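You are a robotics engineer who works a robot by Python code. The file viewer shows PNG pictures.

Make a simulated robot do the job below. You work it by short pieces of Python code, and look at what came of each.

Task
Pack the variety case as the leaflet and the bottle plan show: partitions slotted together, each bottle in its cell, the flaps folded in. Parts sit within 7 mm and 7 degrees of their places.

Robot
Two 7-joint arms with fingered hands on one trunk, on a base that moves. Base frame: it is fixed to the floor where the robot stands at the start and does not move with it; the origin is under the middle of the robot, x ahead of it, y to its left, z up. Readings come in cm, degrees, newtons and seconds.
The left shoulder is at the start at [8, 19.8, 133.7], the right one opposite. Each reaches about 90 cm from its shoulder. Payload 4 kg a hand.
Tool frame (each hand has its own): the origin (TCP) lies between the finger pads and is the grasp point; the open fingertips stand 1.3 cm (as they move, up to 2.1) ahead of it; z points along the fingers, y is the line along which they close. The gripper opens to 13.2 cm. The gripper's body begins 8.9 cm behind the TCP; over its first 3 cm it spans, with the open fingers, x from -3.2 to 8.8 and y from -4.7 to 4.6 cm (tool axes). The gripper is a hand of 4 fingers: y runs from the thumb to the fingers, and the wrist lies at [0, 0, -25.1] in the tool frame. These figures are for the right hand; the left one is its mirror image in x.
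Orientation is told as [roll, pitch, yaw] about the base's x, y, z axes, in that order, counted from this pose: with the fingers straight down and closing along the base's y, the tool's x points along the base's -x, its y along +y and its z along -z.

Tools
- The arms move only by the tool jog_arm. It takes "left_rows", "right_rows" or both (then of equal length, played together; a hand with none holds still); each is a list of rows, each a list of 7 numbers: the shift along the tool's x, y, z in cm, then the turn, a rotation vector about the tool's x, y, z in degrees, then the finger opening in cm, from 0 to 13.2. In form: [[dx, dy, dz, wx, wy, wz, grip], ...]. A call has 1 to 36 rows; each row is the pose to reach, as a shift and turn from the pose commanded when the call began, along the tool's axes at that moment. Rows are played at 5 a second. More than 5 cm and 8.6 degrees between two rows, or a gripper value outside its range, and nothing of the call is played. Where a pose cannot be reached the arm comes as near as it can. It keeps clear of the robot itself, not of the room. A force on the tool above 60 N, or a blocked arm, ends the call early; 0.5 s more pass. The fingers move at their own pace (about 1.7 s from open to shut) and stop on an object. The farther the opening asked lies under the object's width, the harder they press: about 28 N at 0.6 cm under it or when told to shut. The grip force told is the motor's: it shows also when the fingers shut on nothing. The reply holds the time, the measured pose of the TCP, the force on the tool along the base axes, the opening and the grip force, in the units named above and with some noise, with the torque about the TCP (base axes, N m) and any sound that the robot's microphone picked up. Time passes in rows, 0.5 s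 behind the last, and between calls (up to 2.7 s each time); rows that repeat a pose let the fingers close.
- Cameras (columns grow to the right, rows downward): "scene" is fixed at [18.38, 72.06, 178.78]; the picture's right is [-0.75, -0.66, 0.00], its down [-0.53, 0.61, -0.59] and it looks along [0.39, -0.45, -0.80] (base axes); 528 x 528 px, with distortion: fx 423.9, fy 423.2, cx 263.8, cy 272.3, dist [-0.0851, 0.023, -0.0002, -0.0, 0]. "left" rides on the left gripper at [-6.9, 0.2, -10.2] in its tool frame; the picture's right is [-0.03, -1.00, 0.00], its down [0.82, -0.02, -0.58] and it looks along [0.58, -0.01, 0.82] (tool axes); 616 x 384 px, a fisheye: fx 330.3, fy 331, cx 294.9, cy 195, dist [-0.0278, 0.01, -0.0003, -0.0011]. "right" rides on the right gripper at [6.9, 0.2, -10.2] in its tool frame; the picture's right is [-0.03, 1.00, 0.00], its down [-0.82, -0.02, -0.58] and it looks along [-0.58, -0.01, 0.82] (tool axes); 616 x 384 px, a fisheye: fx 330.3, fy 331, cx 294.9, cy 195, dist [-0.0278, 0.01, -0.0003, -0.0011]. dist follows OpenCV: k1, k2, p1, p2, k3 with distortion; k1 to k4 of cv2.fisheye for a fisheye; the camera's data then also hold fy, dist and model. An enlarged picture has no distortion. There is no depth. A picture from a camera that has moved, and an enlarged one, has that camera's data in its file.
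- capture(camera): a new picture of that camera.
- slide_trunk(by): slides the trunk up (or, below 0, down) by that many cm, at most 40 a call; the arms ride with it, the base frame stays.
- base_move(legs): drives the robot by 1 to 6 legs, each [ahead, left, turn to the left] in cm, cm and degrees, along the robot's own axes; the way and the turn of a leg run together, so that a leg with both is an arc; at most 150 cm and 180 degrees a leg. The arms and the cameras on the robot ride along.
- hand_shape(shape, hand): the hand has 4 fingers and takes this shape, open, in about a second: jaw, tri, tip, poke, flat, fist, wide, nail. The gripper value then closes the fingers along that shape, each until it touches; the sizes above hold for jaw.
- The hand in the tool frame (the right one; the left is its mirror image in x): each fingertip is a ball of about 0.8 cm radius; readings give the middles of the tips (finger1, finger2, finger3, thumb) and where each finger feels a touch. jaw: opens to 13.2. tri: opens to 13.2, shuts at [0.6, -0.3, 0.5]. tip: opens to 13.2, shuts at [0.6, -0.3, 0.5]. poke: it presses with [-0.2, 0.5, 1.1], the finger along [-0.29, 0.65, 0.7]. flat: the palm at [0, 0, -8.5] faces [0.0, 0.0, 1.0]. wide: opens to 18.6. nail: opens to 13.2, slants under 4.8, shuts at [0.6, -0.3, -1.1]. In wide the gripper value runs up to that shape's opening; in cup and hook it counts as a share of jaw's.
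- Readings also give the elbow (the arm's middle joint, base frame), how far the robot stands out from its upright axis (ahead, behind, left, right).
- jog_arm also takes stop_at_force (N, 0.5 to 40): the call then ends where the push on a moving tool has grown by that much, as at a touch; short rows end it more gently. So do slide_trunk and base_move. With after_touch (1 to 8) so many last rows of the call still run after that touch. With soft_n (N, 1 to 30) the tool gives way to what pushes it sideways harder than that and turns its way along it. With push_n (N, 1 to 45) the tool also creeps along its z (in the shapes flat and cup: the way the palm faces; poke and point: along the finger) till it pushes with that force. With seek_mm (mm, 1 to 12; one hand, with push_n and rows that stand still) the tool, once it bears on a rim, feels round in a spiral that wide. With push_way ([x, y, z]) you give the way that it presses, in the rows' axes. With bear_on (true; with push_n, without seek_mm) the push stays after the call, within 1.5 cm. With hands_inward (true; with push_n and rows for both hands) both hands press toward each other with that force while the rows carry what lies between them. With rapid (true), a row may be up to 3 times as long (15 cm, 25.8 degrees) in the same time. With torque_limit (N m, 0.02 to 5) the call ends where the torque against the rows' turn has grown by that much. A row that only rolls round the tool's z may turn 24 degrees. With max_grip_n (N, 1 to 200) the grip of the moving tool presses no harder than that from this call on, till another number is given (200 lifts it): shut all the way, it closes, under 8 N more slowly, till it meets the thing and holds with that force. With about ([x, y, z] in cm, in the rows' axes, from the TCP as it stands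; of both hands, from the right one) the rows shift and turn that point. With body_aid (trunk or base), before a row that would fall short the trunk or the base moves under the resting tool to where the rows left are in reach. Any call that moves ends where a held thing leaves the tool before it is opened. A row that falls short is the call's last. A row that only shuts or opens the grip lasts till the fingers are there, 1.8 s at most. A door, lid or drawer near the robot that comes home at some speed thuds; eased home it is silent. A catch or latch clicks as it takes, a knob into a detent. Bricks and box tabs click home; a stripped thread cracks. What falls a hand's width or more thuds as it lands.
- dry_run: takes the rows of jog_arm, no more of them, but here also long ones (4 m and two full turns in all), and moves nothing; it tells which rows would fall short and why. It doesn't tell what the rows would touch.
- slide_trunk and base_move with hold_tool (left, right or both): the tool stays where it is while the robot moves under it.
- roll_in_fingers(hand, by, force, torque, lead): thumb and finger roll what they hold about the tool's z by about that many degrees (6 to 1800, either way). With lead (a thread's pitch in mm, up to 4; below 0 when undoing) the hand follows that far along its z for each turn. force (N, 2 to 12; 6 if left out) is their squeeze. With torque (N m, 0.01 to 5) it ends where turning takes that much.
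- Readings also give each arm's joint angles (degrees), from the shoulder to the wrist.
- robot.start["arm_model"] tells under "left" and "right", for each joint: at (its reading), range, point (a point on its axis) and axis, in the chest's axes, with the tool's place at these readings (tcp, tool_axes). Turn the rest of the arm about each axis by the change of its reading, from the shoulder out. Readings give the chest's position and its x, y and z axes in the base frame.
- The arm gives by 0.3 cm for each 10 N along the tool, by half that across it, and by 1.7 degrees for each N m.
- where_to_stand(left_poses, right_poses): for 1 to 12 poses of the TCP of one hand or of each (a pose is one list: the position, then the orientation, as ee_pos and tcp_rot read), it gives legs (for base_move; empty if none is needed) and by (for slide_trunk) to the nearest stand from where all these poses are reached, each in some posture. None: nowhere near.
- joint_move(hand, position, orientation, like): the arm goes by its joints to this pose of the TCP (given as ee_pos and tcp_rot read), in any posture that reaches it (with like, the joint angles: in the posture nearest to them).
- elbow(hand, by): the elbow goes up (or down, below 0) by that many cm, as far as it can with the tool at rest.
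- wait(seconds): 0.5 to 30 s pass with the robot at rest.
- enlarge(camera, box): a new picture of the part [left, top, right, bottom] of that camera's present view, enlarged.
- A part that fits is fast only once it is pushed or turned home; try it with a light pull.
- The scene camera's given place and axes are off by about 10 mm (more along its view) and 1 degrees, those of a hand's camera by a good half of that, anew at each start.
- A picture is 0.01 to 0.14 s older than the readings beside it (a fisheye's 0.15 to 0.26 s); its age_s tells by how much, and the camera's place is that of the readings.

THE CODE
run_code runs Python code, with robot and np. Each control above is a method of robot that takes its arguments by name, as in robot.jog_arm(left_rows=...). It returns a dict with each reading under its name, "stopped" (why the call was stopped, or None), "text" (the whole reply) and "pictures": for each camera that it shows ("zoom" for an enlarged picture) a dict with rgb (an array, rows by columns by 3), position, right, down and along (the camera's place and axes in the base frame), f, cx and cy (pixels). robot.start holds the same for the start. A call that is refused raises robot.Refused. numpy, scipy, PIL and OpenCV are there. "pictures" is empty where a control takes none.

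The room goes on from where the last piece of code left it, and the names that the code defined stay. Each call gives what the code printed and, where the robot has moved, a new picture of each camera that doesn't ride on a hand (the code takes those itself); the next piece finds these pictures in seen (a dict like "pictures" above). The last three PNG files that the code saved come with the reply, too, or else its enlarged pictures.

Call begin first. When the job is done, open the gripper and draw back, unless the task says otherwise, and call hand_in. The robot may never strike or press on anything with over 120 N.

Request:
begin()

```text
The code runs in /workdir/runs/start0.
clock: 0.0
left_ee_pos: [40.6, 28.97, 100.24]
left_tcp_rot: [0.0, -0.1, 0.0]
left_ft_force: [0.6, 0.2, -0.2]
left_moment: [0.04, -0.04, -0.03]
left_width: 13.17
left_gripper_force: 0.1
left_shape: jaw
left_fingertips: [[-1.81, 7.37, 0.52], [1.86, 7.41, 0.41], [1.74, -7.41, 0.51], [-1.74, -7.41, 0.51]]
left_joint angles: [16.0, -40.2, 95.3, 63.2, 74.2, -163.9, 148.3]
left_elbow: [12.92, 21.18, 114.33]
right_ee_pos: [63.18, -47.8, 100.29]
right_tcp_rot: [0.0, -0.1, 0.1]
right_ft_force: [-0.2, 0.3, 0.4]
right_moment: [0.0, 0.02, -0.04]
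right_width: 13.16
right_gripper_force: 0.1
right_shape: jaw
right_fingertips: [[1.74, 7.37, 0.57], [-1.81, 7.44, 0.58], [-1.8, -7.36, 0.48], [1.8, -7.4, 0.51]]
right_joint angles: [27.0, 65.3, -8.8, 49.8, 129.8, 134.9, 12.7]
right_elbow: [35.68, -33.84, 120.5]
trunk travel left (down, up): [-74.7, 9.3]
robot x, y, heading: [-0.23, 0.15, 0.0]
stands out: [68.5, 27.5, 37.3, 56.0]
chest position: [0.33, -0.14, 133.76]
chest axes: [[1.0, 0.0, -0.0025], [0.0, 1.0, 0.0008], [0.0025, -0.0008, 1.0]]
at 0 s; pictures: scene
```

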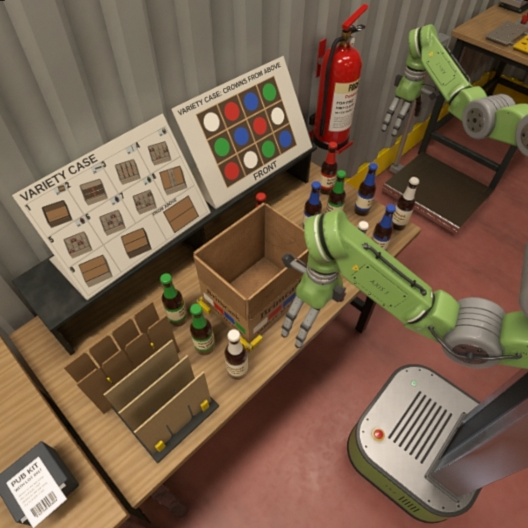

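```python
from PIL import Image
import cv2
def save(p,name):
    Image.fromarray(np.asarray(p['rgb']).astype(np.uint8)).save(name)
r=robot.enlarge(camera='scene',box=[10,105,220,305]); save(r['pictures']['zoom'],'a.png')
print(r['pictures']['zoom']['rgb'].shape)
r=robot.enlarge(camera='scene',box=[165,50,325,210]); save(r['pictures']['zoom'],'b.png')
r=robot.enlarge(camera='scene',box=[50,270,270,490]); save(r['pictures']['zoom'],'c.png')
print({k:v for k,v in r['pictures']['zoom'].items() if k!='rgb'})
print(robot.start.keys())
print(robot.start['arm_model'])
```

```text
(528, 528, 3)
{'position': array([ 18.38,  72.06, 178.78]), 'right': array([-0.754 , -0.6569,  0.    ]), 'down': array([-0.5281,  0.6061, -0.5947]), 'along': array([ 0.3907, -0.4484, -0.8039]), 'f': 974.5, 'cx': 512.8, 'cy': 5.1, 'age_s': 0.066}
dict_keys(['stopped', 'text', 'clock', 'left_ee_pos', 'left_tcp_rot', 'left_ft_force', 'left_moment', 'left_width', 'left_gripper_force', 'left_shape', 'left_fingertips', 'left_joint angles', 'left_elbow', 'right_ee_pos', 'right_tcp_rot', 'right_ft_force', 'right_moment', 'right_width', 'right_gripper_force', 'right_shape', 'right_fingertips', 'right_joint angles', 'right_elbow', 'trunk travel left (down, up)', 'robot x, y, heading', 'stands out', 'chest position', 'chest axes', 'pictures', 'arm_model'])
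{'left': {'at': [15.96, -40.24, 95.33, 63.24, 74.24, -163.92, 148.26], 'range': [[-107.0, 107.0], [-66.0, 124.0], [-26.0, 95.0], [2.0, 147.0], [-164.0, 164.0], [-164.0, 164.0], [-172.0, 172.0]], 'point': [[7.64, 19.86, 10.02], [7.66, 19.86, 0.02], [-2.74, 16.86, -12.83], [12.5, 21.21, -19.45], [22.41, 24.05, -17.96], [39.94, 29.08, -8.08], [39.99, 29.08, -15.08]], 'axis': [[-0.0025, 0.0008, 1.0], [0.275, -0.9614, 0.0014], [0.275, -0.9614, 0.0014], [0.275, -0.9614, 0.0014], [-0.8451, -0.2425, -0.4765], [-0.74, -0.4557, 0.4947], [-0.0071, -0.0004, 1.0]], 'slides': [False, False, False, False, False, False, False], 'tcp': [40.12, 29.09, -33.21], 'tool_axes': [[-1.0, 0.0002, -0.0071], [0.0002, 1.0, 0.0004], [0.0071, 0.0004, -1.0]]}, 'right': {'at': [26.99, 65.27, -8.76, 49.79, 129.75, 134.9, 12.73], 'range': [[-107.0, 107.0], [-66.0, 124.0], [-26.0, 95.0], [2.0, 147.0], [-164.0, 164.0], [-164.0, 164.0], [-172.0, 172.0]], 'point': [[7.64, -19.64, 10.05], [7.66, -19.65, 0.05], [21.27, -26.58, -6.94], [35.54, -33.84, -13.16], [44.79, -38.56, -13.85], [62.52, -47.59, -7.97], [62.55, -47.59, -14.97]], 'axis': [[0.0025, -0.0008, -1.0], [-0.4539, -0.8911, -0.0005], [-0.4539, -0.8911, -0.0005], [-0.4539, -0.8911, -0.0005], [0.8545, -0.4354, 0.2833], [0.8469, 0.1903, -0.4965], [0.0044, -0.0007, -1.0]], 'slides': [False, False, False, False, False, False, False], 'tcp': [62.63, -47.61, -33.1], 'tool_axes': [[-1.0, 0.0002, -0.0044], [0.0003, 1.0, -0.0007], [0.0044, -0.0007, -1.0]]}}
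at 0 s; pictures: a.png, b.png, c.png
```

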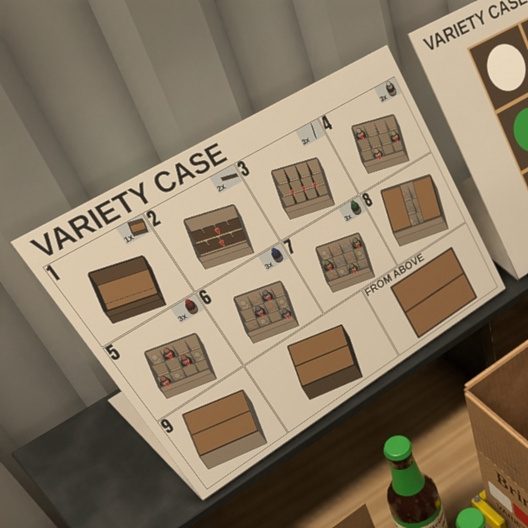

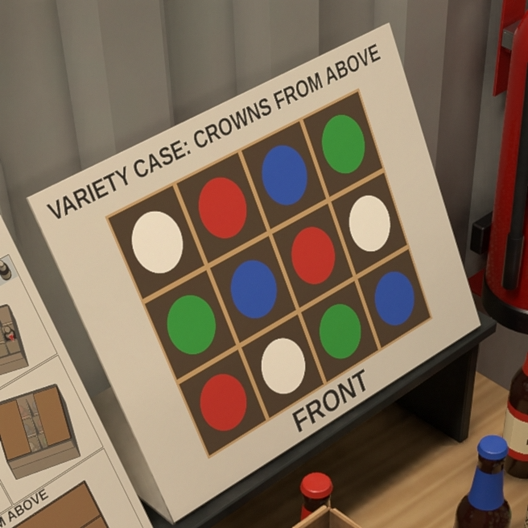

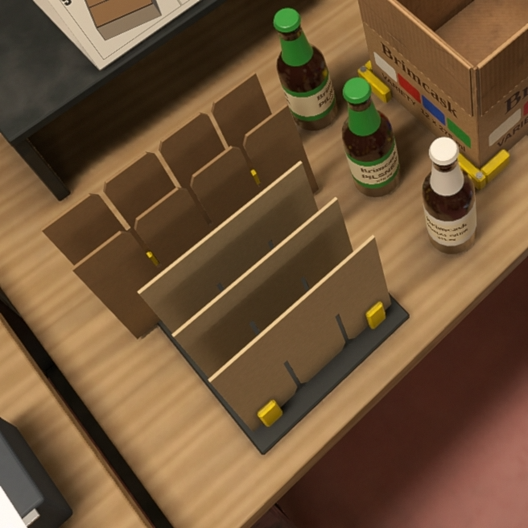

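```python
r=robot.enlarge(camera='scene',box=[20,150,120,250]); save(r['pictures']['zoom'],'a.png')
r=robot.enlarge(camera='scene',box=[105,115,205,215]); save(r['pictures']['zoom'],'b.png')
r=robot.enlarge(camera='scene',box=[50,200,150,300]); save(r['pictures']['zoom'],'c.png')
```

```text
at 0 s; pictures: a.png, b.png, c.png
```

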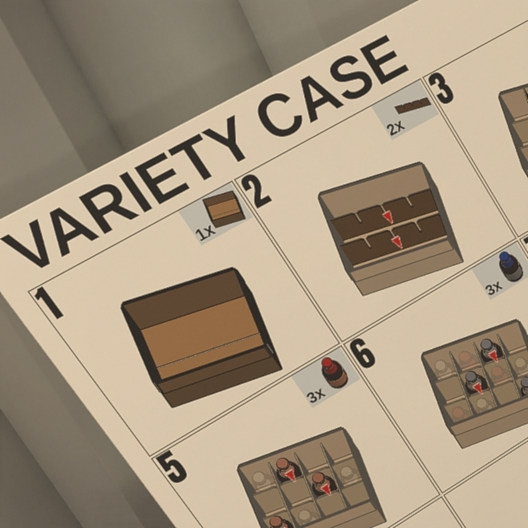

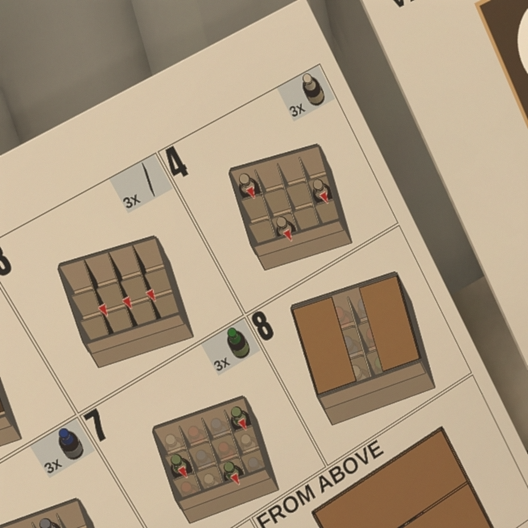

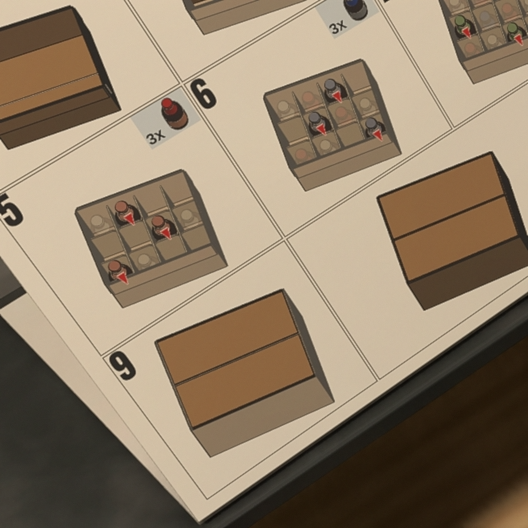

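```python
r=robot.enlarge(camera='scene',box=[180,180,350,350]); save(r['pictures']['zoom'],'a.png')
r=robot.capture(camera='left'); save(r['pictures']['left'],'b.png'); print({k:v for k,v in r['pictures']['left'].items() if k!='rgb'})
r=robot.capture(camera='right'); save(r['pictures']['right'],'c.png')
print({k:v for k,v in seen['scene'].items() if k!='rgb'} if 'seen' in globals() and seen else None)
print({k:v for k,v in robot.start['pictures']['scene'].items() if k!='rgb'})
```

```text
{'position': array([ 47.63,  29.05, 110.44]), 'right': array([ 2.610e-02, -9.997e-01, -6.000e-04]), 'down': array([-0.8176, -0.0217,  0.5754]), 'along': array([-0.5752, -0.0145, -0.8178]), 'f': 330.3, 'cx': 294.9, 'cy': 195.0, 'fy': 331.0, 'dist': array([-0.0278,  0.01  , -0.0003, -0.0011]), 'model': 'fisheye', 'age_s': 0.222}
{'position': array([ 18.38,  72.06, 178.78]), 'right': array([-0.754 , -0.6569,  0.    ]), 'down': array([-0.5281,  0.6061, -0.5947]), 'along': array([ 0.3907, -0.4484, -0.8039]), 'f': 423.9, 'cx': 263.8, 'cy': 272.3, 'fy': 423.2, 'dist': array([-0.0851,  0.023 , -0.0002, -0.    ,  0.    ]), 'model': 'radial', 'age_s': 0.066}
{'position': array([ 18.38,  72.06, 178.78]), 'right': array([-0.754 , -0.6569,  0.    ]), 'down': array([-0.5281,  0.6061, -0.5947]), 'along': array([ 0.3907, -0.4484, -0.8039]), 'f': 423.9, 'cx': 263.8, 'cy': 272.3, 'fy': 423.2, 'dist': array([-0.0851,  0.023 , -0.0002, -0.    ,  0.    ]), 'model': 'radial', 'age_s': 0.066}
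at 0 s; pictures: a.png, b.png, c.png
```

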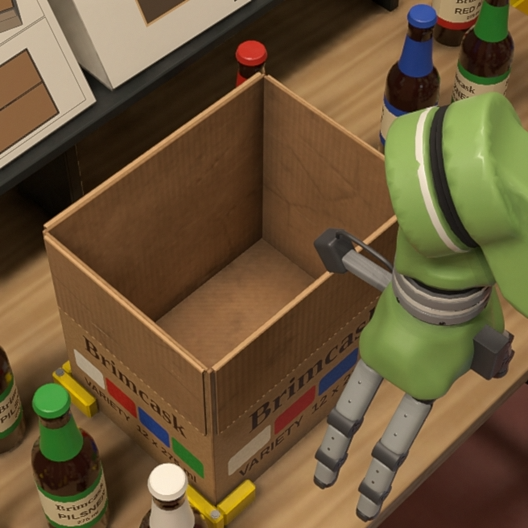

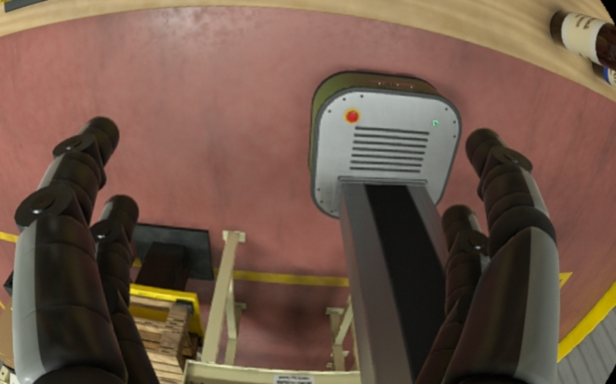

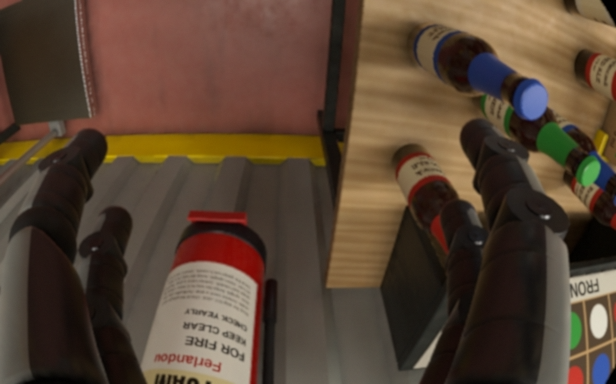

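```python
from scipy.spatial.transform import Rotation as Rot
np.set_printoptions(precision=2,suppress=True,linewidth=160)
R0=np.diag([-1.,1,-1])
def rpy2R(rpy): return Rot.from_euler('xyz',rpy,degrees=True).as_matrix()@R0
def R2rpy(R): return Rot.from_matrix(R@R0.T).as_euler('xyz',degrees=True)
def camR(p): return np.array([p['right'],p['down'],p['along']]).T
def KD(p):
    return np.array([[p['f'],0,p['cx']],[0,p.get('fy',p['f']),p['cy']],[0,0,1.]])
def ray(p,uv):
    uv=np.array(uv,float).reshape(-1,1,2); K=KD(p)
    m=p.get('model')
    if m=='fisheye': n=cv2.fisheye.undistortPoints(uv,K,np.array(p['dist'],float).reshape(4,1))
    elif m=='radial': n=cv2.undistortPoints(uv,K,np.array(p['dist'],float))
    else: n=(uv-[p['cx'],p['cy']])/p['f']
    n=n.reshape(-1,2); d=np.c_[n,np.ones(len(n))]@camR(p).T
    d/=np.linalg.norm(d,axis=1)[:,None]
    return d[0] if len(d)==1 else d
def proj(p,X):
    X=np.array(X,float).reshape(-1,3); c=(X-p['position'])@camR(p); K=KD(p); m=p.get('model')
    if m=='fisheye':
        rr=np.hypot(c[:,0],c[:,1]); th=np.arctan2(rr,c[:,2]); k=p['dist']
        td=th*(1+k[0]*th**2+k[1]*th**4+k[2]*th**6+k[3]*th**8)
        s=td/np.maximum(rr,1e-9); uv=np.c_[K[0,0]*c[:,0]*s+K[0,2],K[1,1]*c[:,1]*s+K[1,2]]
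    elif m=='radial': uv=cv2.projectPoints(c,np.zeros(3),np.zeros(3),K,np.array(p['dist'],float))[0].reshape(-1,2)
    else: uv=c[:,:2]/c[:,2:]*p['f']+[p['cx'],p['cy']]
    return uv[0] if len(uv)==1 else uv
def onz(p,uv,z):
    d=ray(p,uv); o=np.array(p['position'])
    if d.ndim==1: return o+d*(z-o[2])/d[2]
    return o+d*((z-o[2])/d[:,2])[:,None]
def tri(obs):
    A=np.zeros((3,3));b=np.zeros(3);L=[]
    for p,uv in obs:
        d=ray(p,uv);M=np.eye(3)-np.outer(d,d);A+=M;b+=M@p['position'];L.append((M,np.array(p['position'])))
    X=np.linalg.solve(A,b)
    return X,[round(float(np.linalg.norm(M@(X-o))),2) for M,o in L]
S0=robot.start['pictures']['scene']
RP=r['pictures']['right']
print('blue',tri([(S0,(373,167)),(RP,(531,98))]))
print('green',tri([(S0,(341,175)),(RP,(589,169))]))
r=robot.enlarge(camera='scene',box=[280,125,440,285]); save(r['pictures']['zoom'],'a.png')
for z in [70,75,80]:
    print(z,onz(S0,[(420,229),(135,515),(207,307),(246,345),(160,462),(218,403)],z))
```

```text
blue (array([ 61.77, -30.85,  91.47]), [0.23, 0.23])
green (array([ 67.29, -20.67,  91.63]), [0.09, 0.09])
70 [[ 42.43 -38.75  70.  ]
 [ 47.93  83.16  70.  ]
 [ 75.6   32.47  70.  ]
 [ 58.16  34.09  70.  ]
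 [ 52.48  71.43  70.  ]
 [ 52.28  51.4   70.  ]]
75 [[ 41.32 -33.66  75.  ]
 [ 46.57  82.65  75.  ]
 [ 72.97  34.29  75.  ]
 [ 56.34  35.84  75.  ]
 [ 50.91  71.46  75.  ]
 [ 50.72  52.35  75.  ]]
80 [[ 40.22 -28.57  80.  ]
 [ 45.21  82.14  80.  ]
 [ 70.34  36.11  80.  ]
 [ 54.51  37.58  80.  ]
 [ 49.34  71.49  80.  ]
 [ 49.16  53.3   80.  ]]
at 0 s; pictures: a.png
```

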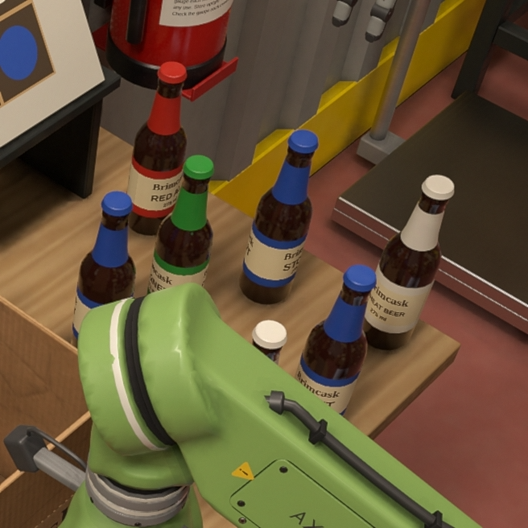

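```python
ST=dict(robot.start)
GR={'left':13.2,'right':13.2}
def upd(r):
    for k,v in r.items():
        if k not in('pictures',): ST[k]=v
    return r
def pose(h): return np.array(ST[h+'_ee_pos'],float),rpy2R(ST[h+'_tcp_rot'])
def brief(h):
    print(h,'pos',np.array(ST[h+'_ee_pos']),'rot',np.array(ST[h+'_tcp_rot']),'F',np.array(ST[h+'_ft_force']),'M',np.array(ST[h+'_moment']),'w',ST[h+'_width'],'g',ST[h+'_gripper_force'],'J',np.round(ST[h+'_joint angles']).astype(int).tolist(),'stop',ST.get('stopped'),'t',ST['clock'])
def mkrows(h,wps,step=3.,astep=6.,grip=None):
    p0,Ra=pose(h); rows=[]; pc,Rc=p0,Ra; g=GR[h] if grip is None else grip
    for wp in wps:
        p=pc if wp[0] is None else np.array(wp[0],float); R=Rc if len(wp)<2 or wp[1] is None else (rpy2R(wp[1]) if np.ndim(wp[1])==1 else wp[1])
        rv=Rot.from_matrix(Rc.T@R).as_rotvec()
        n=max(1,int(np.ceil(max(np.linalg.norm(p-pc)/step,np.degrees(np.linalg.norm(rv))/astep))))
        for i in range(1,n+1):
            s=i/n; pi=pc+(p-pc)*s; Ri=Rc@Rot.from_rotvec(rv*s).as_matrix()
            rows.append([*(Ra.T@(pi-p0)),*Rot.from_matrix(Ra.T@Ri).as_rotvec(degrees=True),g])
        pc,Rc=p,R
    return [[float(x) for x in r] for r in rows]
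def jog(h,rows,**kw):
    r=upd(robot.jog_arm(**{h+'_rows':rows},**kw)); GR[h]=rows[-1][6]; return r
def move(h,pos=None,rot=None,grip=None,step=3.,astep=6.,hold=0,q=False,**kw):
    p0,Ra=pose(h)
    pos=p0 if pos is None else np.array(pos,float); R=Ra if rot is None else (rpy2R(rot) if np.ndim(rot)==1 else rot)
    while True:
        rows=mkrows(h,[(pos,R)],step,astep,grip)
        rows+= [rows[-1]]*hold
        r=jog(h,rows[:36],**kw)
        if len(rows)<=36 or r['stopped']: break
    if not q: brief(h)
    if r['stopped'] or 'short' in r['text'] or 'sound' in r['text'] or 'heard' in r['text']: print(extra(r))
    return r
def extra(r):
    return '\n'.join(l for l in r['text'].split('\n') if not l.startswith(('left_','right_','clock','chest','stands','robot x','trunk travel')))
def dry(h,wps):
    rows=mkrows(h,wps,400,170)
    r=robot.dry_run(**{h+'_rows':rows}); return r['text']
def cap(c,name=None):
    r=robot.capture(camera=c); p=r['pictures'][c]
    if name: save(p,name)
    return p
def zoom(c,box,name=None):
    p=robot.enlarge(camera=c,box=[int(b) for b in box])['pictures']['zoom']
    if name: save(p,name)
    return p
r=upd(robot.slide_trunk(by=9)); print(r['text'])
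print(dry('left',[([40,29,125],[0,0,0])]))
print(dry('left',[([50,29,125],[0,-35,0])]))
print(dry('right',[([50,-30,120],[0,0,0])]))
```

```text
clock: 1.6
left_ee_pos: [40.72, 28.93, 109.3]
left_tcp_rot: [0.1, -0.1, 0.0]
left_ft_force: [0.0, 0.7, 0.0]
left_moment: [-0.01, 0.0, -0.01]
left_width: 13.17
left_gripper_force: 0.0
left_shape: jaw
left_fingertips: [[-1.81, 7.37, 0.52], [1.86, 7.41, 0.41], [1.74, -7.41, 0.51], [-1.74, -7.41, 0.51]]
left_joint angles: [15.9, -40.3, 95.4, 63.2, 74.2, -164.0, 148.3]
left_elbow: [12.78, 21.5, 123.31]
right_ee_pos: [63.08, -47.77, 109.13]
right_tcp_rot: [0.1, 0.0, 0.1]
right_ft_force: [0.6, 0.8, -0.9]
right_moment: [0.0, 0.01, -0.01]
right_width: 13.16
right_gripper_force: 0.0
right_shape: jaw
right_fingertips: [[1.74, 7.37, 0.57], [-1.81, 7.44, 0.58], [-1.8, -7.36, 0.48], [1.8, -7.4, 0.51]]
right_joint angles: [27.0, 67.1, -12.3, 51.3, 129.8, 134.9, 12.8]
right_elbow: [36.01, -34.34, 129.48]
trunk travel left (down, up): [-83.7, 0.3]
robot x, y, heading: [-0.23, 0.15, 0.0]
stands out: [68.6, 27.5, 37.3, 56.1]
chest position: [0.38, -0.13, 142.73]
chest axes: [[1.0, 0.0, -0.0025], [0.0, 1.0, 0.0008], [0.0025, -0.0008, 1.0]]
left hand would fall short: row 1 (row 1: joint 3, 6 at its end (1 is at the shoulder); short by 15.6 cm and 0.0 degrees; no clear posture reaches the last pose from here; it does with the base -20.0 cm ahead and 0.0 to the left; with body_aid the robot looks for a place from which the rows are in reach)
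left fingertips at the last pose, as now bent (base frame): [[41.6, 36.5, 124.6], [38.0, 36.5, 124.6], [38.0, 21.7, 124.6], [41.6, 21.7, 124.6]]
every row is in reach
left fingertips at the last pose, as now bent (base frame): [[51.5, 36.5, 125.7], [48.6, 36.5, 123.6], [48.6, 21.7, 123.6], [51.5, 21.7, 125.7]]
right hand would fall short: row 1 (row 1: joint 3, 6 at its end (1 is at the shoulder); short by 3.8 cm and 0.0 degrees; no clear posture reaches the last pose from here; it does with the base -7.1 cm ahead and 7.1 to the left; it does with the tool turned by [0.0, -15.0, 0.0] degrees about the base axes; with body_aid the robot looks for a place from which the rows are in reach)
right fingertips at the last pose, as now bent (base frame): [[48.1, -22.4, 119.7], [51.7, -22.4, 119.7], [51.7, -37.2, 119.7], [48.1, -37.2, 119.7]]
at 2 s; pictures: scene
```

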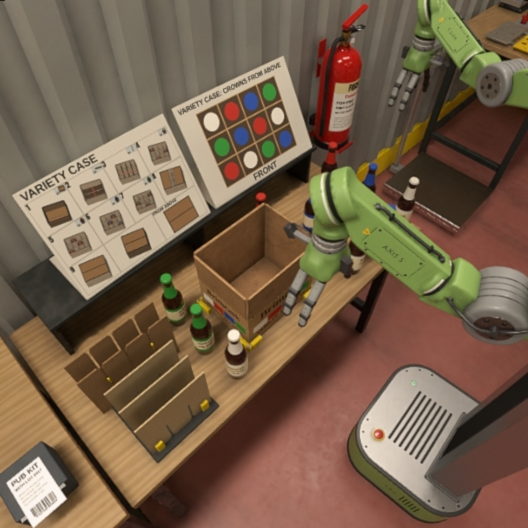

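```python
move('left',[48,29,122],[0,-35,0])
L1=cap('left','a.png')
print(dry('left',[([62,18,122],[0,-35,0])]))
move('left',[62,18,122],[0,-35,0])
L2=cap('left','b.png')
```

```text
left pos [ 47.91  29.08 122.12] rot [  0.1 -35.    0. ] F [-0.3  0.3 -0.9] M [ 0.02  0.   -0.01] w 13.17 g 0.0 J [20, -32, 81, 96, 69, -143, 134] stop None t 3.9
every row is in reach
left fingertips at the last pose, as now bent (base frame): [[63.6, 25.4, 122.6], [60.7, 25.4, 120.5], [60.7, 10.6, 120.6], [63.6, 10.6, 122.6]]
left pos [ 61.78  18.11 121.92] rot [  0.1 -34.9   0. ] F [ 0.1 -0.1  0. ] M [-0.01 -0.02 -0.01] w 13.17 g 0.0 J [-2, -3, 70, 71, 45, -129, 138] stop None t 6.2
at 6 s; pictures: scene, a.png, b.png
```

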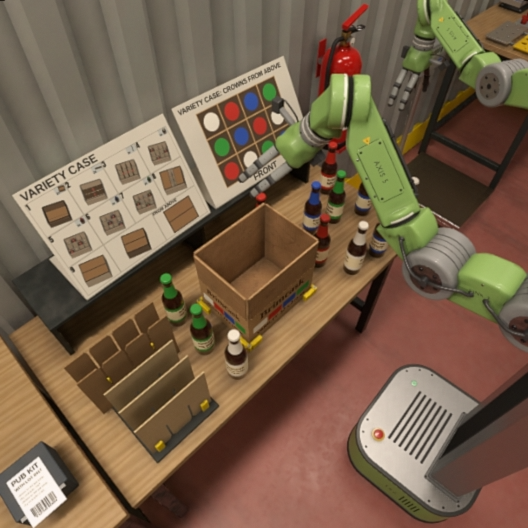

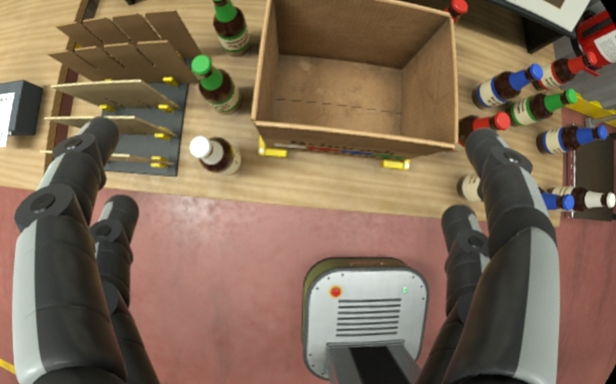

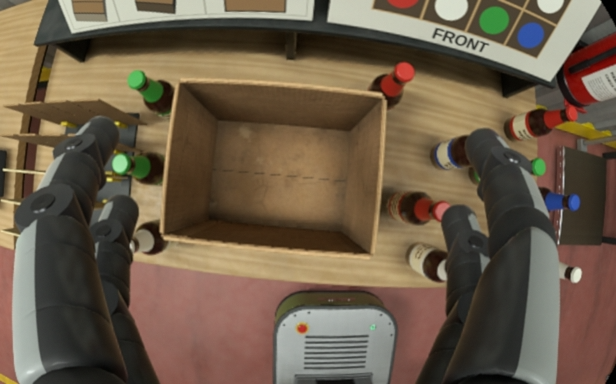

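```python
Z1=zoom('left',[140,40,410,290],'a.png'); print(Z1['rgb'].shape,{k:v for k,v in Z1.items() if k!='rgb'})
print({k:v for k,v in L2.items() if k!='rgb'})
S1=seen['scene']
Z2=zoom('scene',[180,190,340,350],'b.png')
for a,b in [((181,80),(195,253)),((384,92),(265,204)),((373,254),(319,238)),((162,236),(248,299))]:
    print(tri([(L2,a),(S1,b)]))
for a,b in [((162,236),(253,121)),((373,254),(455,147))]:
    print(tri([(L2,a),(L1,b)]))
```

```text
(616, 616, 3) {'position': array([ 61.74,  18.27, 134.26]), 'right': array([ 0.02, -1.  ,  0.01]), 'down': array([-1.  , -0.02,  0.  ]), 'along': array([-0.  , -0.01, -1.  ]), 'f': 642.5, 'cx': 359.8, 'cy': 383.7, 'age_s': 0.222}
{'position': array([ 61.74,  18.27, 134.26]), 'right': array([ 0.02, -1.  ,  0.01]), 'down': array([-1.  , -0.02,  0.  ]), 'along': array([-0.  , -0.01, -1.  ]), 'f': 330.3, 'cx': 294.9, 'cy': 195.0, 'fy': 331.0, 'dist': array([-0.03,  0.01, -0.  , -0.  ]), 'model': 'fisheye', 'age_s': 0.222}
(array([75.86, 32.56, 95.69]), [0.02, 0.02])
(array([75.14,  6.43, 94.05]), [0.02, 0.02])
(array([54.84,  8.45, 96.5 ]), [0.09, 0.09])
(array([56.24, 34.09, 96.  ]), [0.07, 0.07])
(array([56.17, 33.84, 96.31]), [0.09, 0.09])
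(array([54.4 ,  7.85, 95.09]), [0.19, 0.19])
at 6 s; pictures: a.png, b.png
```

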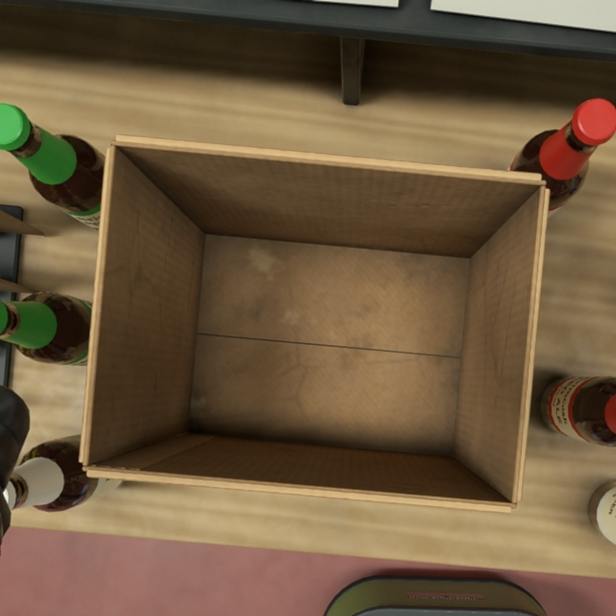

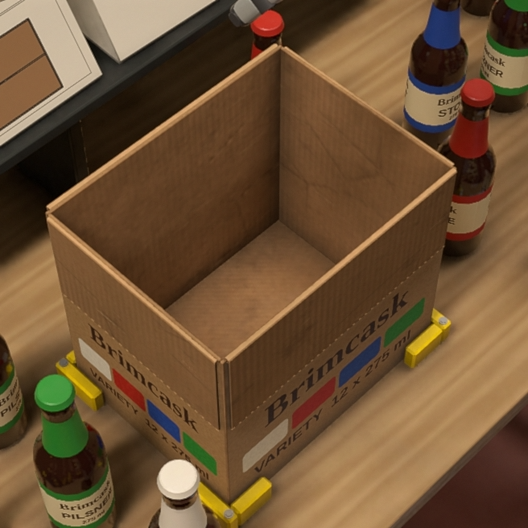

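```python
import pickle
VL=[]
def grab(h,store):
    upd(robot.wait(seconds=0.6))
    p=cap(h); z=zoom(h,[120,0,480,360]); 
    store.append(dict(p=p,z=z,pos=np.array(ST[h+'_ee_pos']),rot=np.array(ST[h+'_tcp_rot'])))
    return store[-1]
grab('left',VL)
cands=[([62,35,120],[0,-35,0]),([60,50,118],[0,-35,0]),([58,50,116],[0,-35,40]),([62,40,118],[-15,-35,-30]),([68,25,118],[0,-15,0]),([55,20,120],[0,-50,0]),([60,5,120],[0,-35,-35]),([62,-5,118],[0,-35,0])]
for c in cands: print(c,dry('left',[c]).split('\n')[0][:200])
```

```text
([62, 35, 120], [0, -35, 0]) every row is in reach
([60, 50, 118], [0, -35, 0]) every row is in reach
([58, 50, 116], [0, -35, 40]) every row is in reach
([62, 40, 118], [-15, -35, -30]) every row is in reach
([68, 25, 118], [0, -15, 0]) every row is in reach
([55, 20, 120], [0, -50, 0]) every row is in reach
([60, 5, 120], [0, -35, -35]) every row is in reach
([62, -5, 118], [0, -35, 0]) every row is in reach
at 7 s; pictures: scene, 027_zoom.png
```

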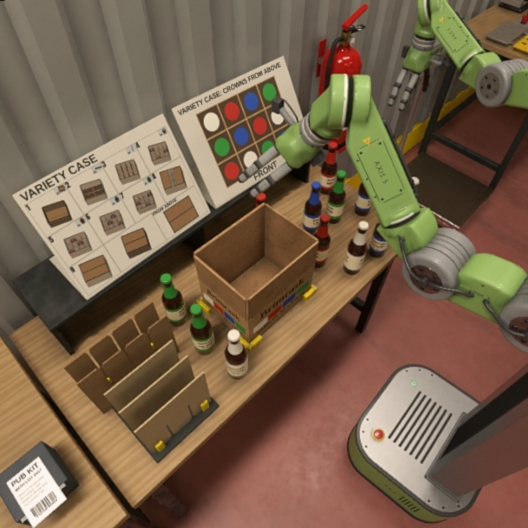

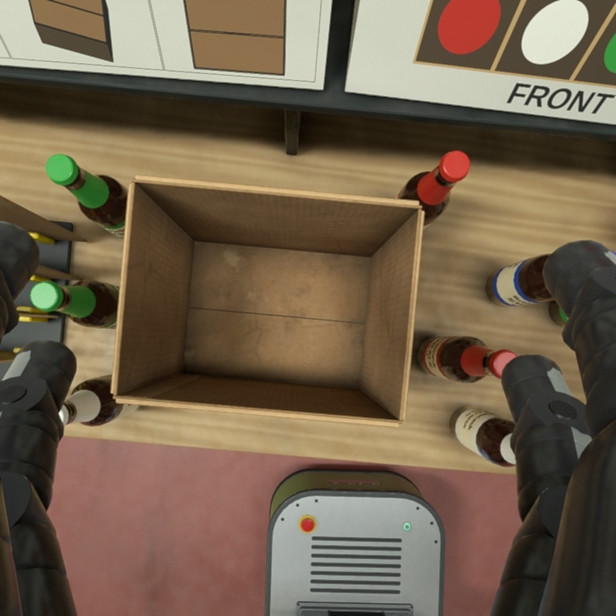

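```python
for c in cands:
    move('left',c[0],c[1],q=True); grab('left',VL)
brief('left')
def sheet(ims,name,cols=2):
    h=max(i.shape[0] for i in ims); w=max(i.shape[1] for i in ims); rws=(len(ims)+cols-1)//cols
    S=np.zeros((rws*h,cols*w,3),np.uint8)
    for k,i in enumerate(ims): S[k//cols*h:k//cols*h+i.shape[0],k%cols*w:k%cols*w+i.shape[1]]=i
    Image.fromarray(S).save(name)
sheet([v['z']['rgb'] for v in VL[1:5]],'a.png'); sheet([v['z']['rgb'] for v in VL[5:9]],'b.png')
```

```text
left pos [ 61.91  -5.11 117.76] rot [  0.6 -35.1  -0.6] F [ 0.1 -0.6 -0.6] M [0.   0.   0.01] w 13.17 g 0.0 J [-32, 7, 72, 47, 20, -116, 154] stop None t 30.6
at 31 s; pictures: scene, a.png, b.png
```

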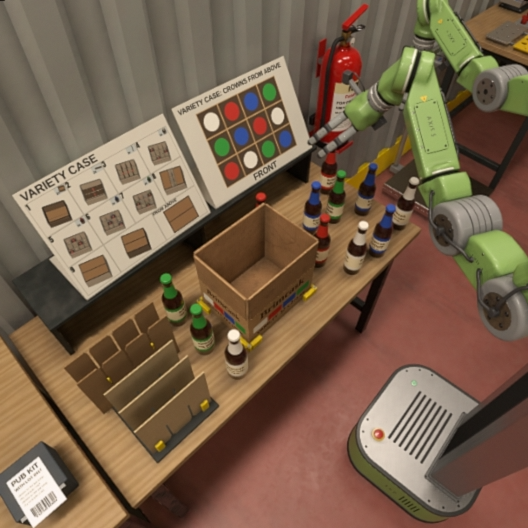

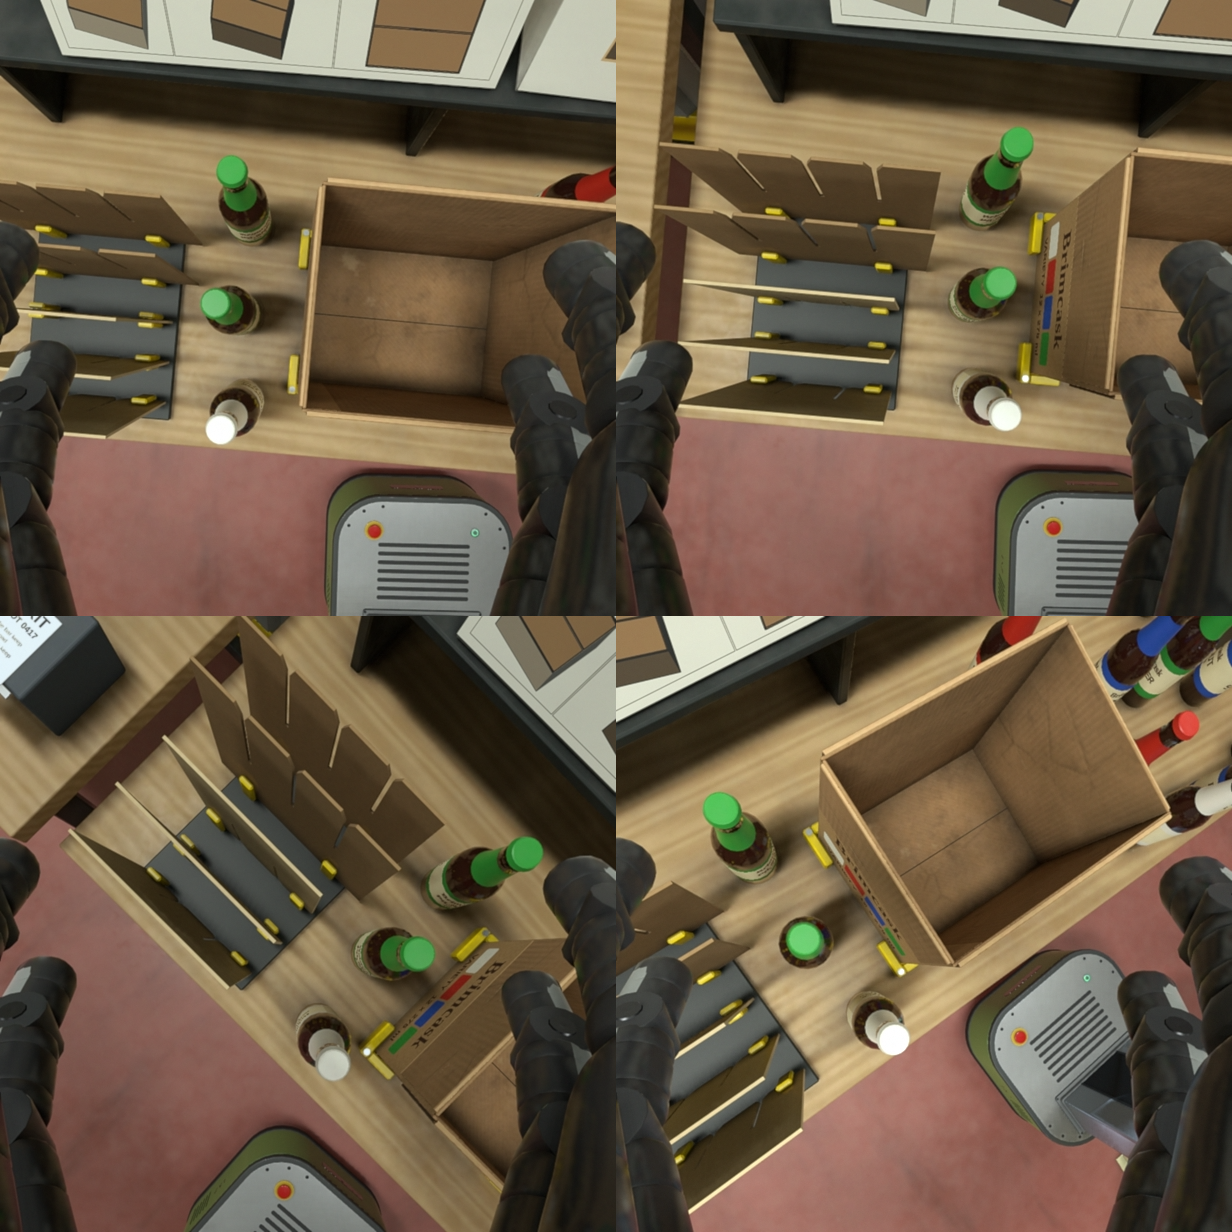

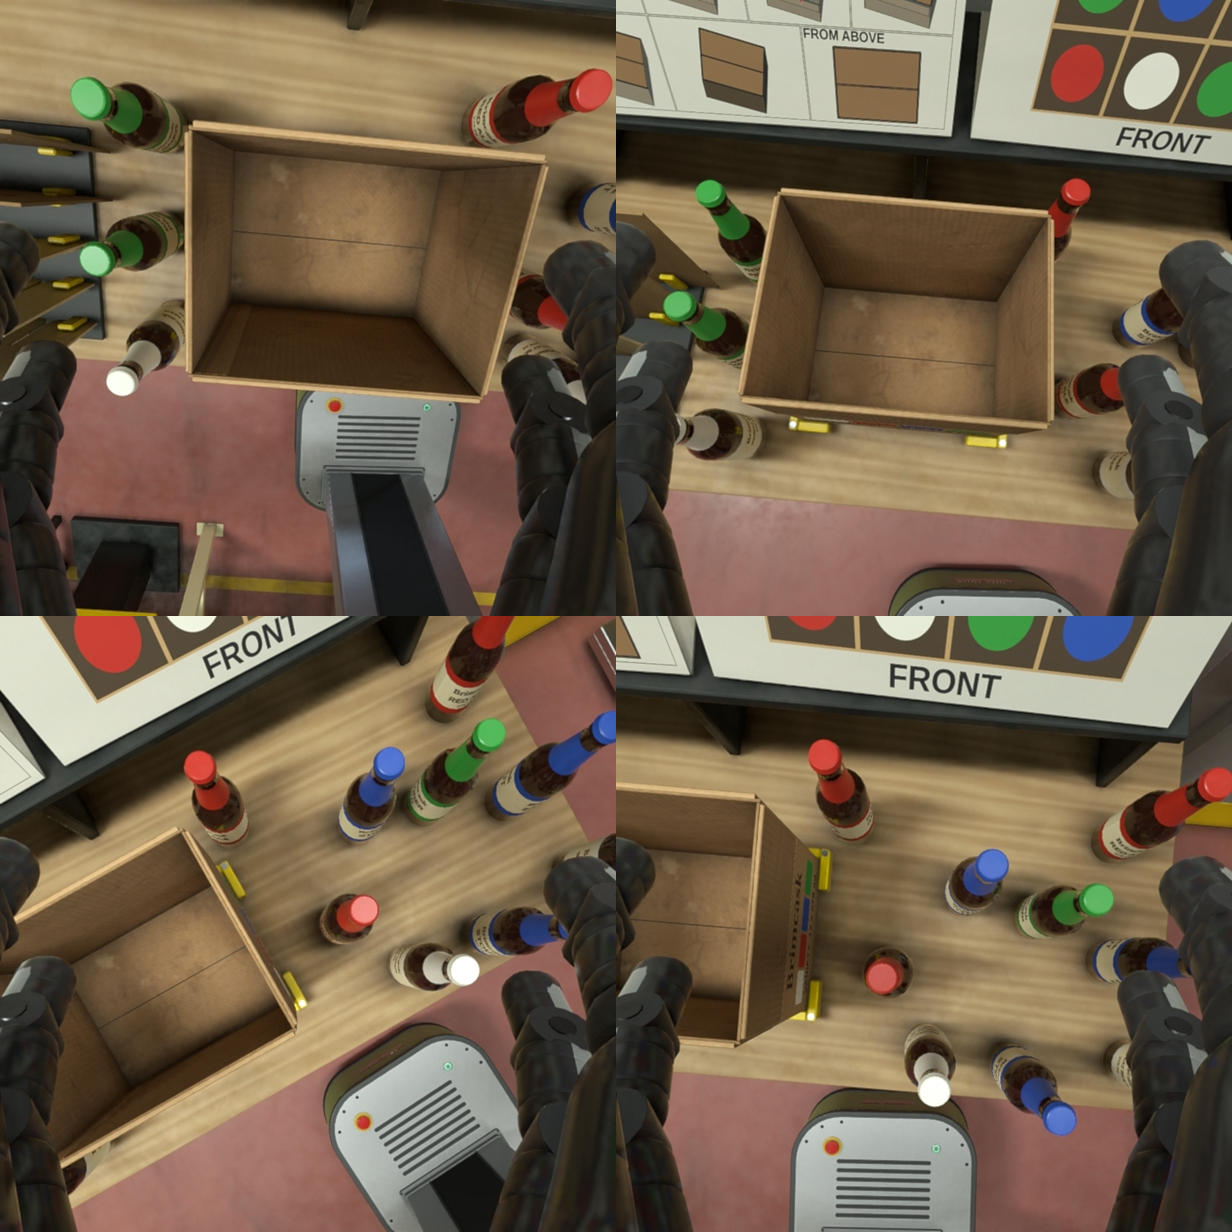

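```python
from scipy.optimize import least_squares
sift=cv2.SIFT_create(nfeatures=3000,contrastThreshold=0.02)
def feats(v):
    if 'kp' not in v:
        g=cv2.cvtColor(np.asarray(v['z']['rgb']).astype(np.uint8),cv2.COLOR_RGB2GRAY)
        m=np.full(g.shape,255,np.uint8); m[210:,:90]=0; m[230:,495:]=0
        k,d=sift.detectAndCompute(g,m); v['kp']=np.array([x.pt for x in k]); v['des']=d
def corr(p,c):
    # c: 3 shift (camera axes, cm), 3 rotvec (camera axes, deg)
    q=dict(p); R=camR(p); U,_,Vt=np.linalg.svd(R); R=U@Vt
    q['position']=np.array(p['position'])+R@c[:3]
    R=R@Rot.from_rotvec(c[3:6],degrees=True).as_matrix()
    q['right'],q['down'],q['along']=R.T
    return q
def epi(pa,ua,pb,ub):
    da=ray(pa,ua).reshape(-1,3);db=ray(pb,ub).reshape(-1,3); t=pb['position']-pa['position']
    n=np.cross(da,db); s=np.linalg.norm(n,axis=1); dist=n@t/s
    ta=np.einsum('ij,ij->i',np.cross(t,db),n)/s**2; tb=np.einsum('ij,ij->i',np.cross(t,da),n)/s**2
    return dist/np.sqrt(ta**2+tb**2)*pa['f'],ta,tb
def matches(V):
    M=[];bf=cv2.BFMatcher()
    for v in V: feats(v)
    for i in range(len(V)):
        for j in range(i+1,len(V)):
            mm=[a for a,b in bf.knnMatch(V[i]['des'],V[j]['des'],k=2) if a.distance<0.72*b.distance]
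            if len(mm)<4: continue
            ua=V[i]['kp'][[m.queryIdx for m in mm]];ub=V[j]['kp'][[m.trainIdx for m in mm]]
            e,ta,tb=epi(V[i]['z'],ua,V[j]['z'],ub); ok=(abs(e)<10)&(ta>20)&(tb>20)&(ta<200)
            if ok.sum()>=4: M.append((i,j,ua[ok],ub[ok]))
    return M
def calib(V):
    M=matches(V); print([(i,j,len(a)) for i,j,a,b in M])
    def res(c):
        P=[corr(v['z'],c) for v in V]
        return np.concatenate([epi(P[i],a,P[j],b)[0] for i,j,a,b in M]+[c[:3]/0.6*.5,c[3:]/0.6*.5])
    s=least_squares(res,np.zeros(6),loss='cauchy',f_scale=0.5)
    print('before',np.median(abs(res(np.zeros(6)))),'after',np.median(abs(s.fun)),s.x,'sd',np.sqrt(np.diag(np.linalg.inv(s.jac.T@s.jac)))*.5)
    return s.x,M
CL,ML=calib(VL)
```

```text
[(0, 1, 38), (0, 2, 17), (0, 3, 13), (0, 4, 15), (0, 5, 18), (0, 6, 93), (0, 7, 85), (0, 8, 33), (1, 2, 36), (1, 3, 20), (1, 4, 65), (1, 5, 27), (1, 6, 16), (1, 7, 21), (1, 8, 19), (2, 3, 179), (2, 4, 57), (2, 5, 6), (2, 6, 5), (2, 7, 11), (2, 8, 14), (3, 4, 34), (3, 6, 4), (3, 7, 8), (3, 8, 19), (4, 5, 18), (4, 6, 9), (4, 7, 13), (4, 8, 18), (5, 6, 4), (5, 7, 11), (5, 8, 6), (6, 7, 53), (6, 8, 27), (7, 8, 89)]
before 0.8805830465026933 after 0.43751087642831116 [ 0.07  0.03  0.46  0.38 -0.37 -0.49] sd [0.05 0.06 0.06 0.06 0.04 0.03]
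at 31 s; pictures: none, as the robot has not moved
```

```python
def calib2(V,M,c0):
    n=len(V)
    def res(x):
        c=x[:6]; P=[corr(corr(v['z'],c),x[6+6*i:12+6*i]) for i,v in enumerate(V)]
        pri=np.concatenate([x[6+6*i:12+6*i]/np.array([.04,.04,.04,.07,.07,.07])*.4 for i in range(n)])
        e=np.concatenate([epi(P[i],a,P[j],b)[0] for i,j,a,b in M])
        e=np.sign(e)*np.sqrt(0.25*np.log1p((e/0.5)**2))
        return np.concatenate([e,c[:3]/0.5*.4,c[3:]/0.6*.4,pri])
    s=least_squares(res,np.r_[c0,np.zeros(6*n)])
    print(np.median(abs(s.fun)),s.x[:6],'sd',np.sqrt(np.diag(np.linalg.inv(s.jac.T@s.jac)))[:6]*.4); print(s.x[6:].reshape(-1,6))
    for i,v in enumerate(V):
        v['zc']=corr(corr(v['z'],s.x[:6]),s.x[6+6*i:12+6*i]); v['pc']=corr(corr(v['p'],s.x[:6]),s.x[6+6*i:12+6*i])
    return s.x[:6]
CL=calib2(VL,ML,CL)
def T(*obs): 
    X,e=tri([(VL[i]['zc'],uv) for i,uv in obs]); return X,e
print('green far',T((0,(62,169)),(1,(232,171)),(2,(401,144)),(3,(524,239)),(4,(105,194)),(5,(89,97)),(6,(94,193))))
print('green near',T((0,(46,296)),(1,(216,302)),(2,(385,283)),(3,(418,338)),(4,(188,324)),(5,(98,259)),(6,(63,304))))
print('white',T((1,(221,428)),(2,(389,414)),(3,(333,448)),(4,(278,423)),(5,(122,381))))
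print('red far',T((0,(455,165)),(5,(594,88)),(6,(460,191)),(7,(199,150)),(8,(208,139))))
print('floor corner FL',T((0,(194,240)),(5,(234,151)),(6,(208,287))))
print('floor corner FR',T((0,(371,256)),(1,(492,260)),(4,(358,133)),(5,(440,170)),(6,(382,300))))
```

```text
0.1334461743252216 [ 0.24 -0.    0.57 -0.11 -0.17 -0.5 ] sd [0.06 0.07 0.15 0.08 0.06 0.08]
[[ 0.01  0.03  0.11 -0.02  0.01 -0.09]
 [ 0.01  0.05 -0.01 -0.13  0.04  0.05]
 [ 0.05  0.01 -0.01  0.08  0.02  0.01]
 [-0.03 -0.05  0.02  0.05 -0.02  0.02]
 [-0.02 -0.01 -0.06  0.03  0.    0.01]
 [-0.01  0.01 -0.01 -0.08 -0.02 -0.03]
 [-0.02 -0.02  0.05  0.01 -0.06  0.03]
 [-0.   -0.04 -0.06  0.09 -0.01  0.03]
 [ 0.01  0.02 -0.01 -0.02  0.04 -0.04]]
green far (array([77.22, 40.7 , 92.02]), [0.02, 0.06, 0.04, 0.1, 0.05, 0.11, 0.05])
green near (array([65.  , 41.79, 92.13]), [0.08, 0.12, 0.06, 0.01, 0.12, 0.13, 0.09])
white (array([53.43, 40.98, 92.02]), [0.06, 0.04, 0.03, 0.09, 0.02])
red far (array([78.93,  2.72, 92.11]), [0.04, 0.12, 0.07, 0.04, 0.02])
floor corner FL (array([75.01, 32.4 , 72.61]), [0.07, 0.07, 0.03])
floor corner FR (array([73.53,  7.23, 72.82]), [0.07, 0.17, 0.26, 0.14, 0.25])
at 31 s; pictures: none, as the robot has not moved
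```

```python
print('top FL',T((0,(133,181)),(1,(325,183)),(2,(517,152)),(4,(208,140)),(5,(190,126)),(6,(163,192))))
print('top NR',T((0,(403,420)),(4,(553,202)),(5,(482,399)),(6,(433,427)),(7,(296,414)),(8,(122,428))))
print('top NL',T((0,(114,399)),(1,(303,408)),(2,(497,394)),(3,(437,500)),(4,(337,348)),(5,(192,376)),(6,(125,400))))
print('top FR',T((0,(422,205)),(4,(454,7)),(5,(546,158)),(6,(435,214)),(7,(183,213)),(8,(141,181))))
move('left',[60,45,118],[0,-60,0])
upd(robot.wait(seconds=0.6))
p=cap('left','a.png')
```

```text
top FL (array([75.08, 32.33, 95.86]), [0.14, 0.06, 0.11, 0.12, 0.1, 0.02])
top NR (array([54.31,  8.11, 95.49]), [0.37, 0.32, 0.1, 0.09, 0.05, 0.12])
top NL (array([55.97, 33.45, 95.74]), [0.21, 0.22, 0.13, 0.2, 0.17, 0.14, 0.26])
top FR (array([73.67,  6.98, 95.83]), [0.08, 0.27, 0.21, 0.07, 0.15, 0.16])
left pos [ 59.94  45.04 118.09] rot [ -0.6 -59.7   0.6] F [0.1 0.  0.5] M [-0.01 -0.01 -0.05] w 13.17 g 0.1 J [40, -14, 68, 69, 61, -88, 82] stop None t 35.0
at 36 s; pictures: scene, a.png
```

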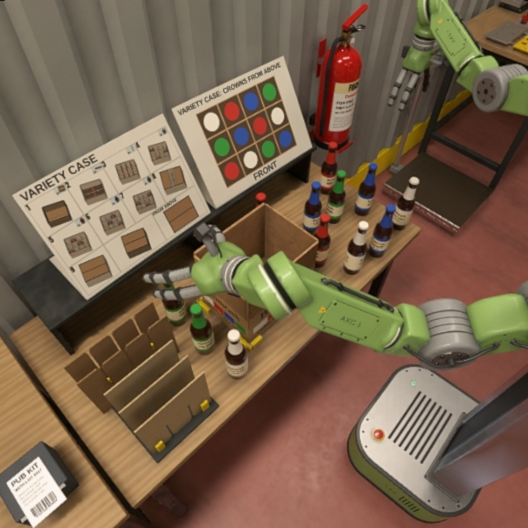

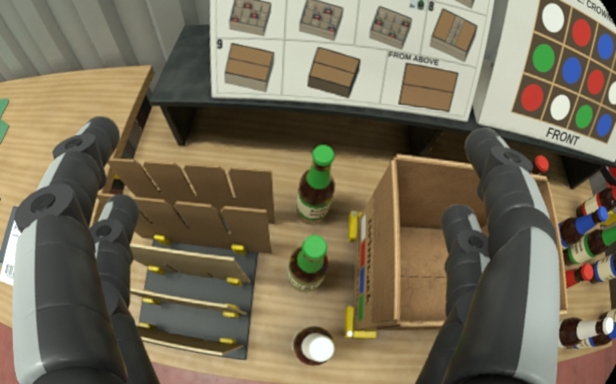

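```python
move('left',[66,40,118],[0,-80,0])
upd(robot.wait(seconds=0.6))
p=cap('left','a.png')
```

```text
left pos [ 66.1   39.98 117.98] rot [  0.2 -80.3   0. ] F [ 0.6 -0.8  0.4] M [ 0.03 -0.01 -0.02] w 13.17 g 0.0 J [32, -15, 54, 74, 61, -52, 61] stop None t 37.1
at 38 s; pictures: scene, a.png
```

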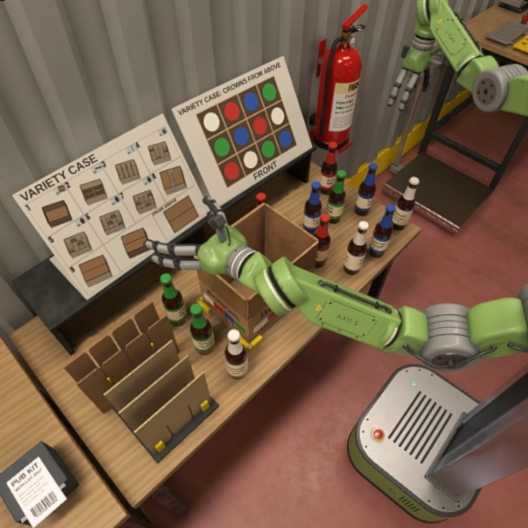

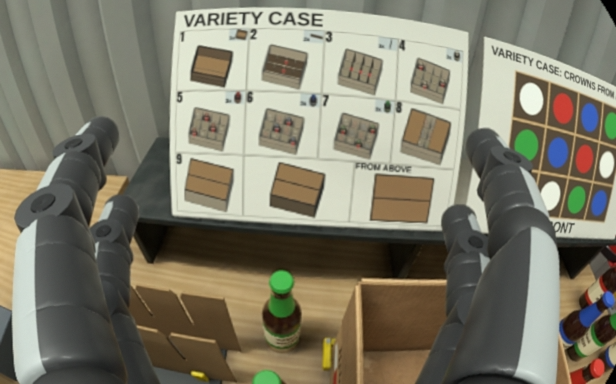

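```python
ims=[zoom('left',b)['rgb'] for b in ([172,15,252,95],[245,18,325,98],[320,25,400,105],[392,30,472,110])]
sheet(ims,'a.png')
ims=[zoom('left',b)['rgb'] for b in ([168,82,248,162],[243,85,323,165],[318,88,398,168],[388,92,468,172])]
sheet(ims,'b.png')
ims=[zoom('left',b)['rgb'] for b in ([168,145,248,225],[255,148,335,228],[355,150,445,240],[490,40,616,240])]
sheet(ims,'c.png')
```

```text
at 38 s; pictures: a.png, b.png, c.png
```

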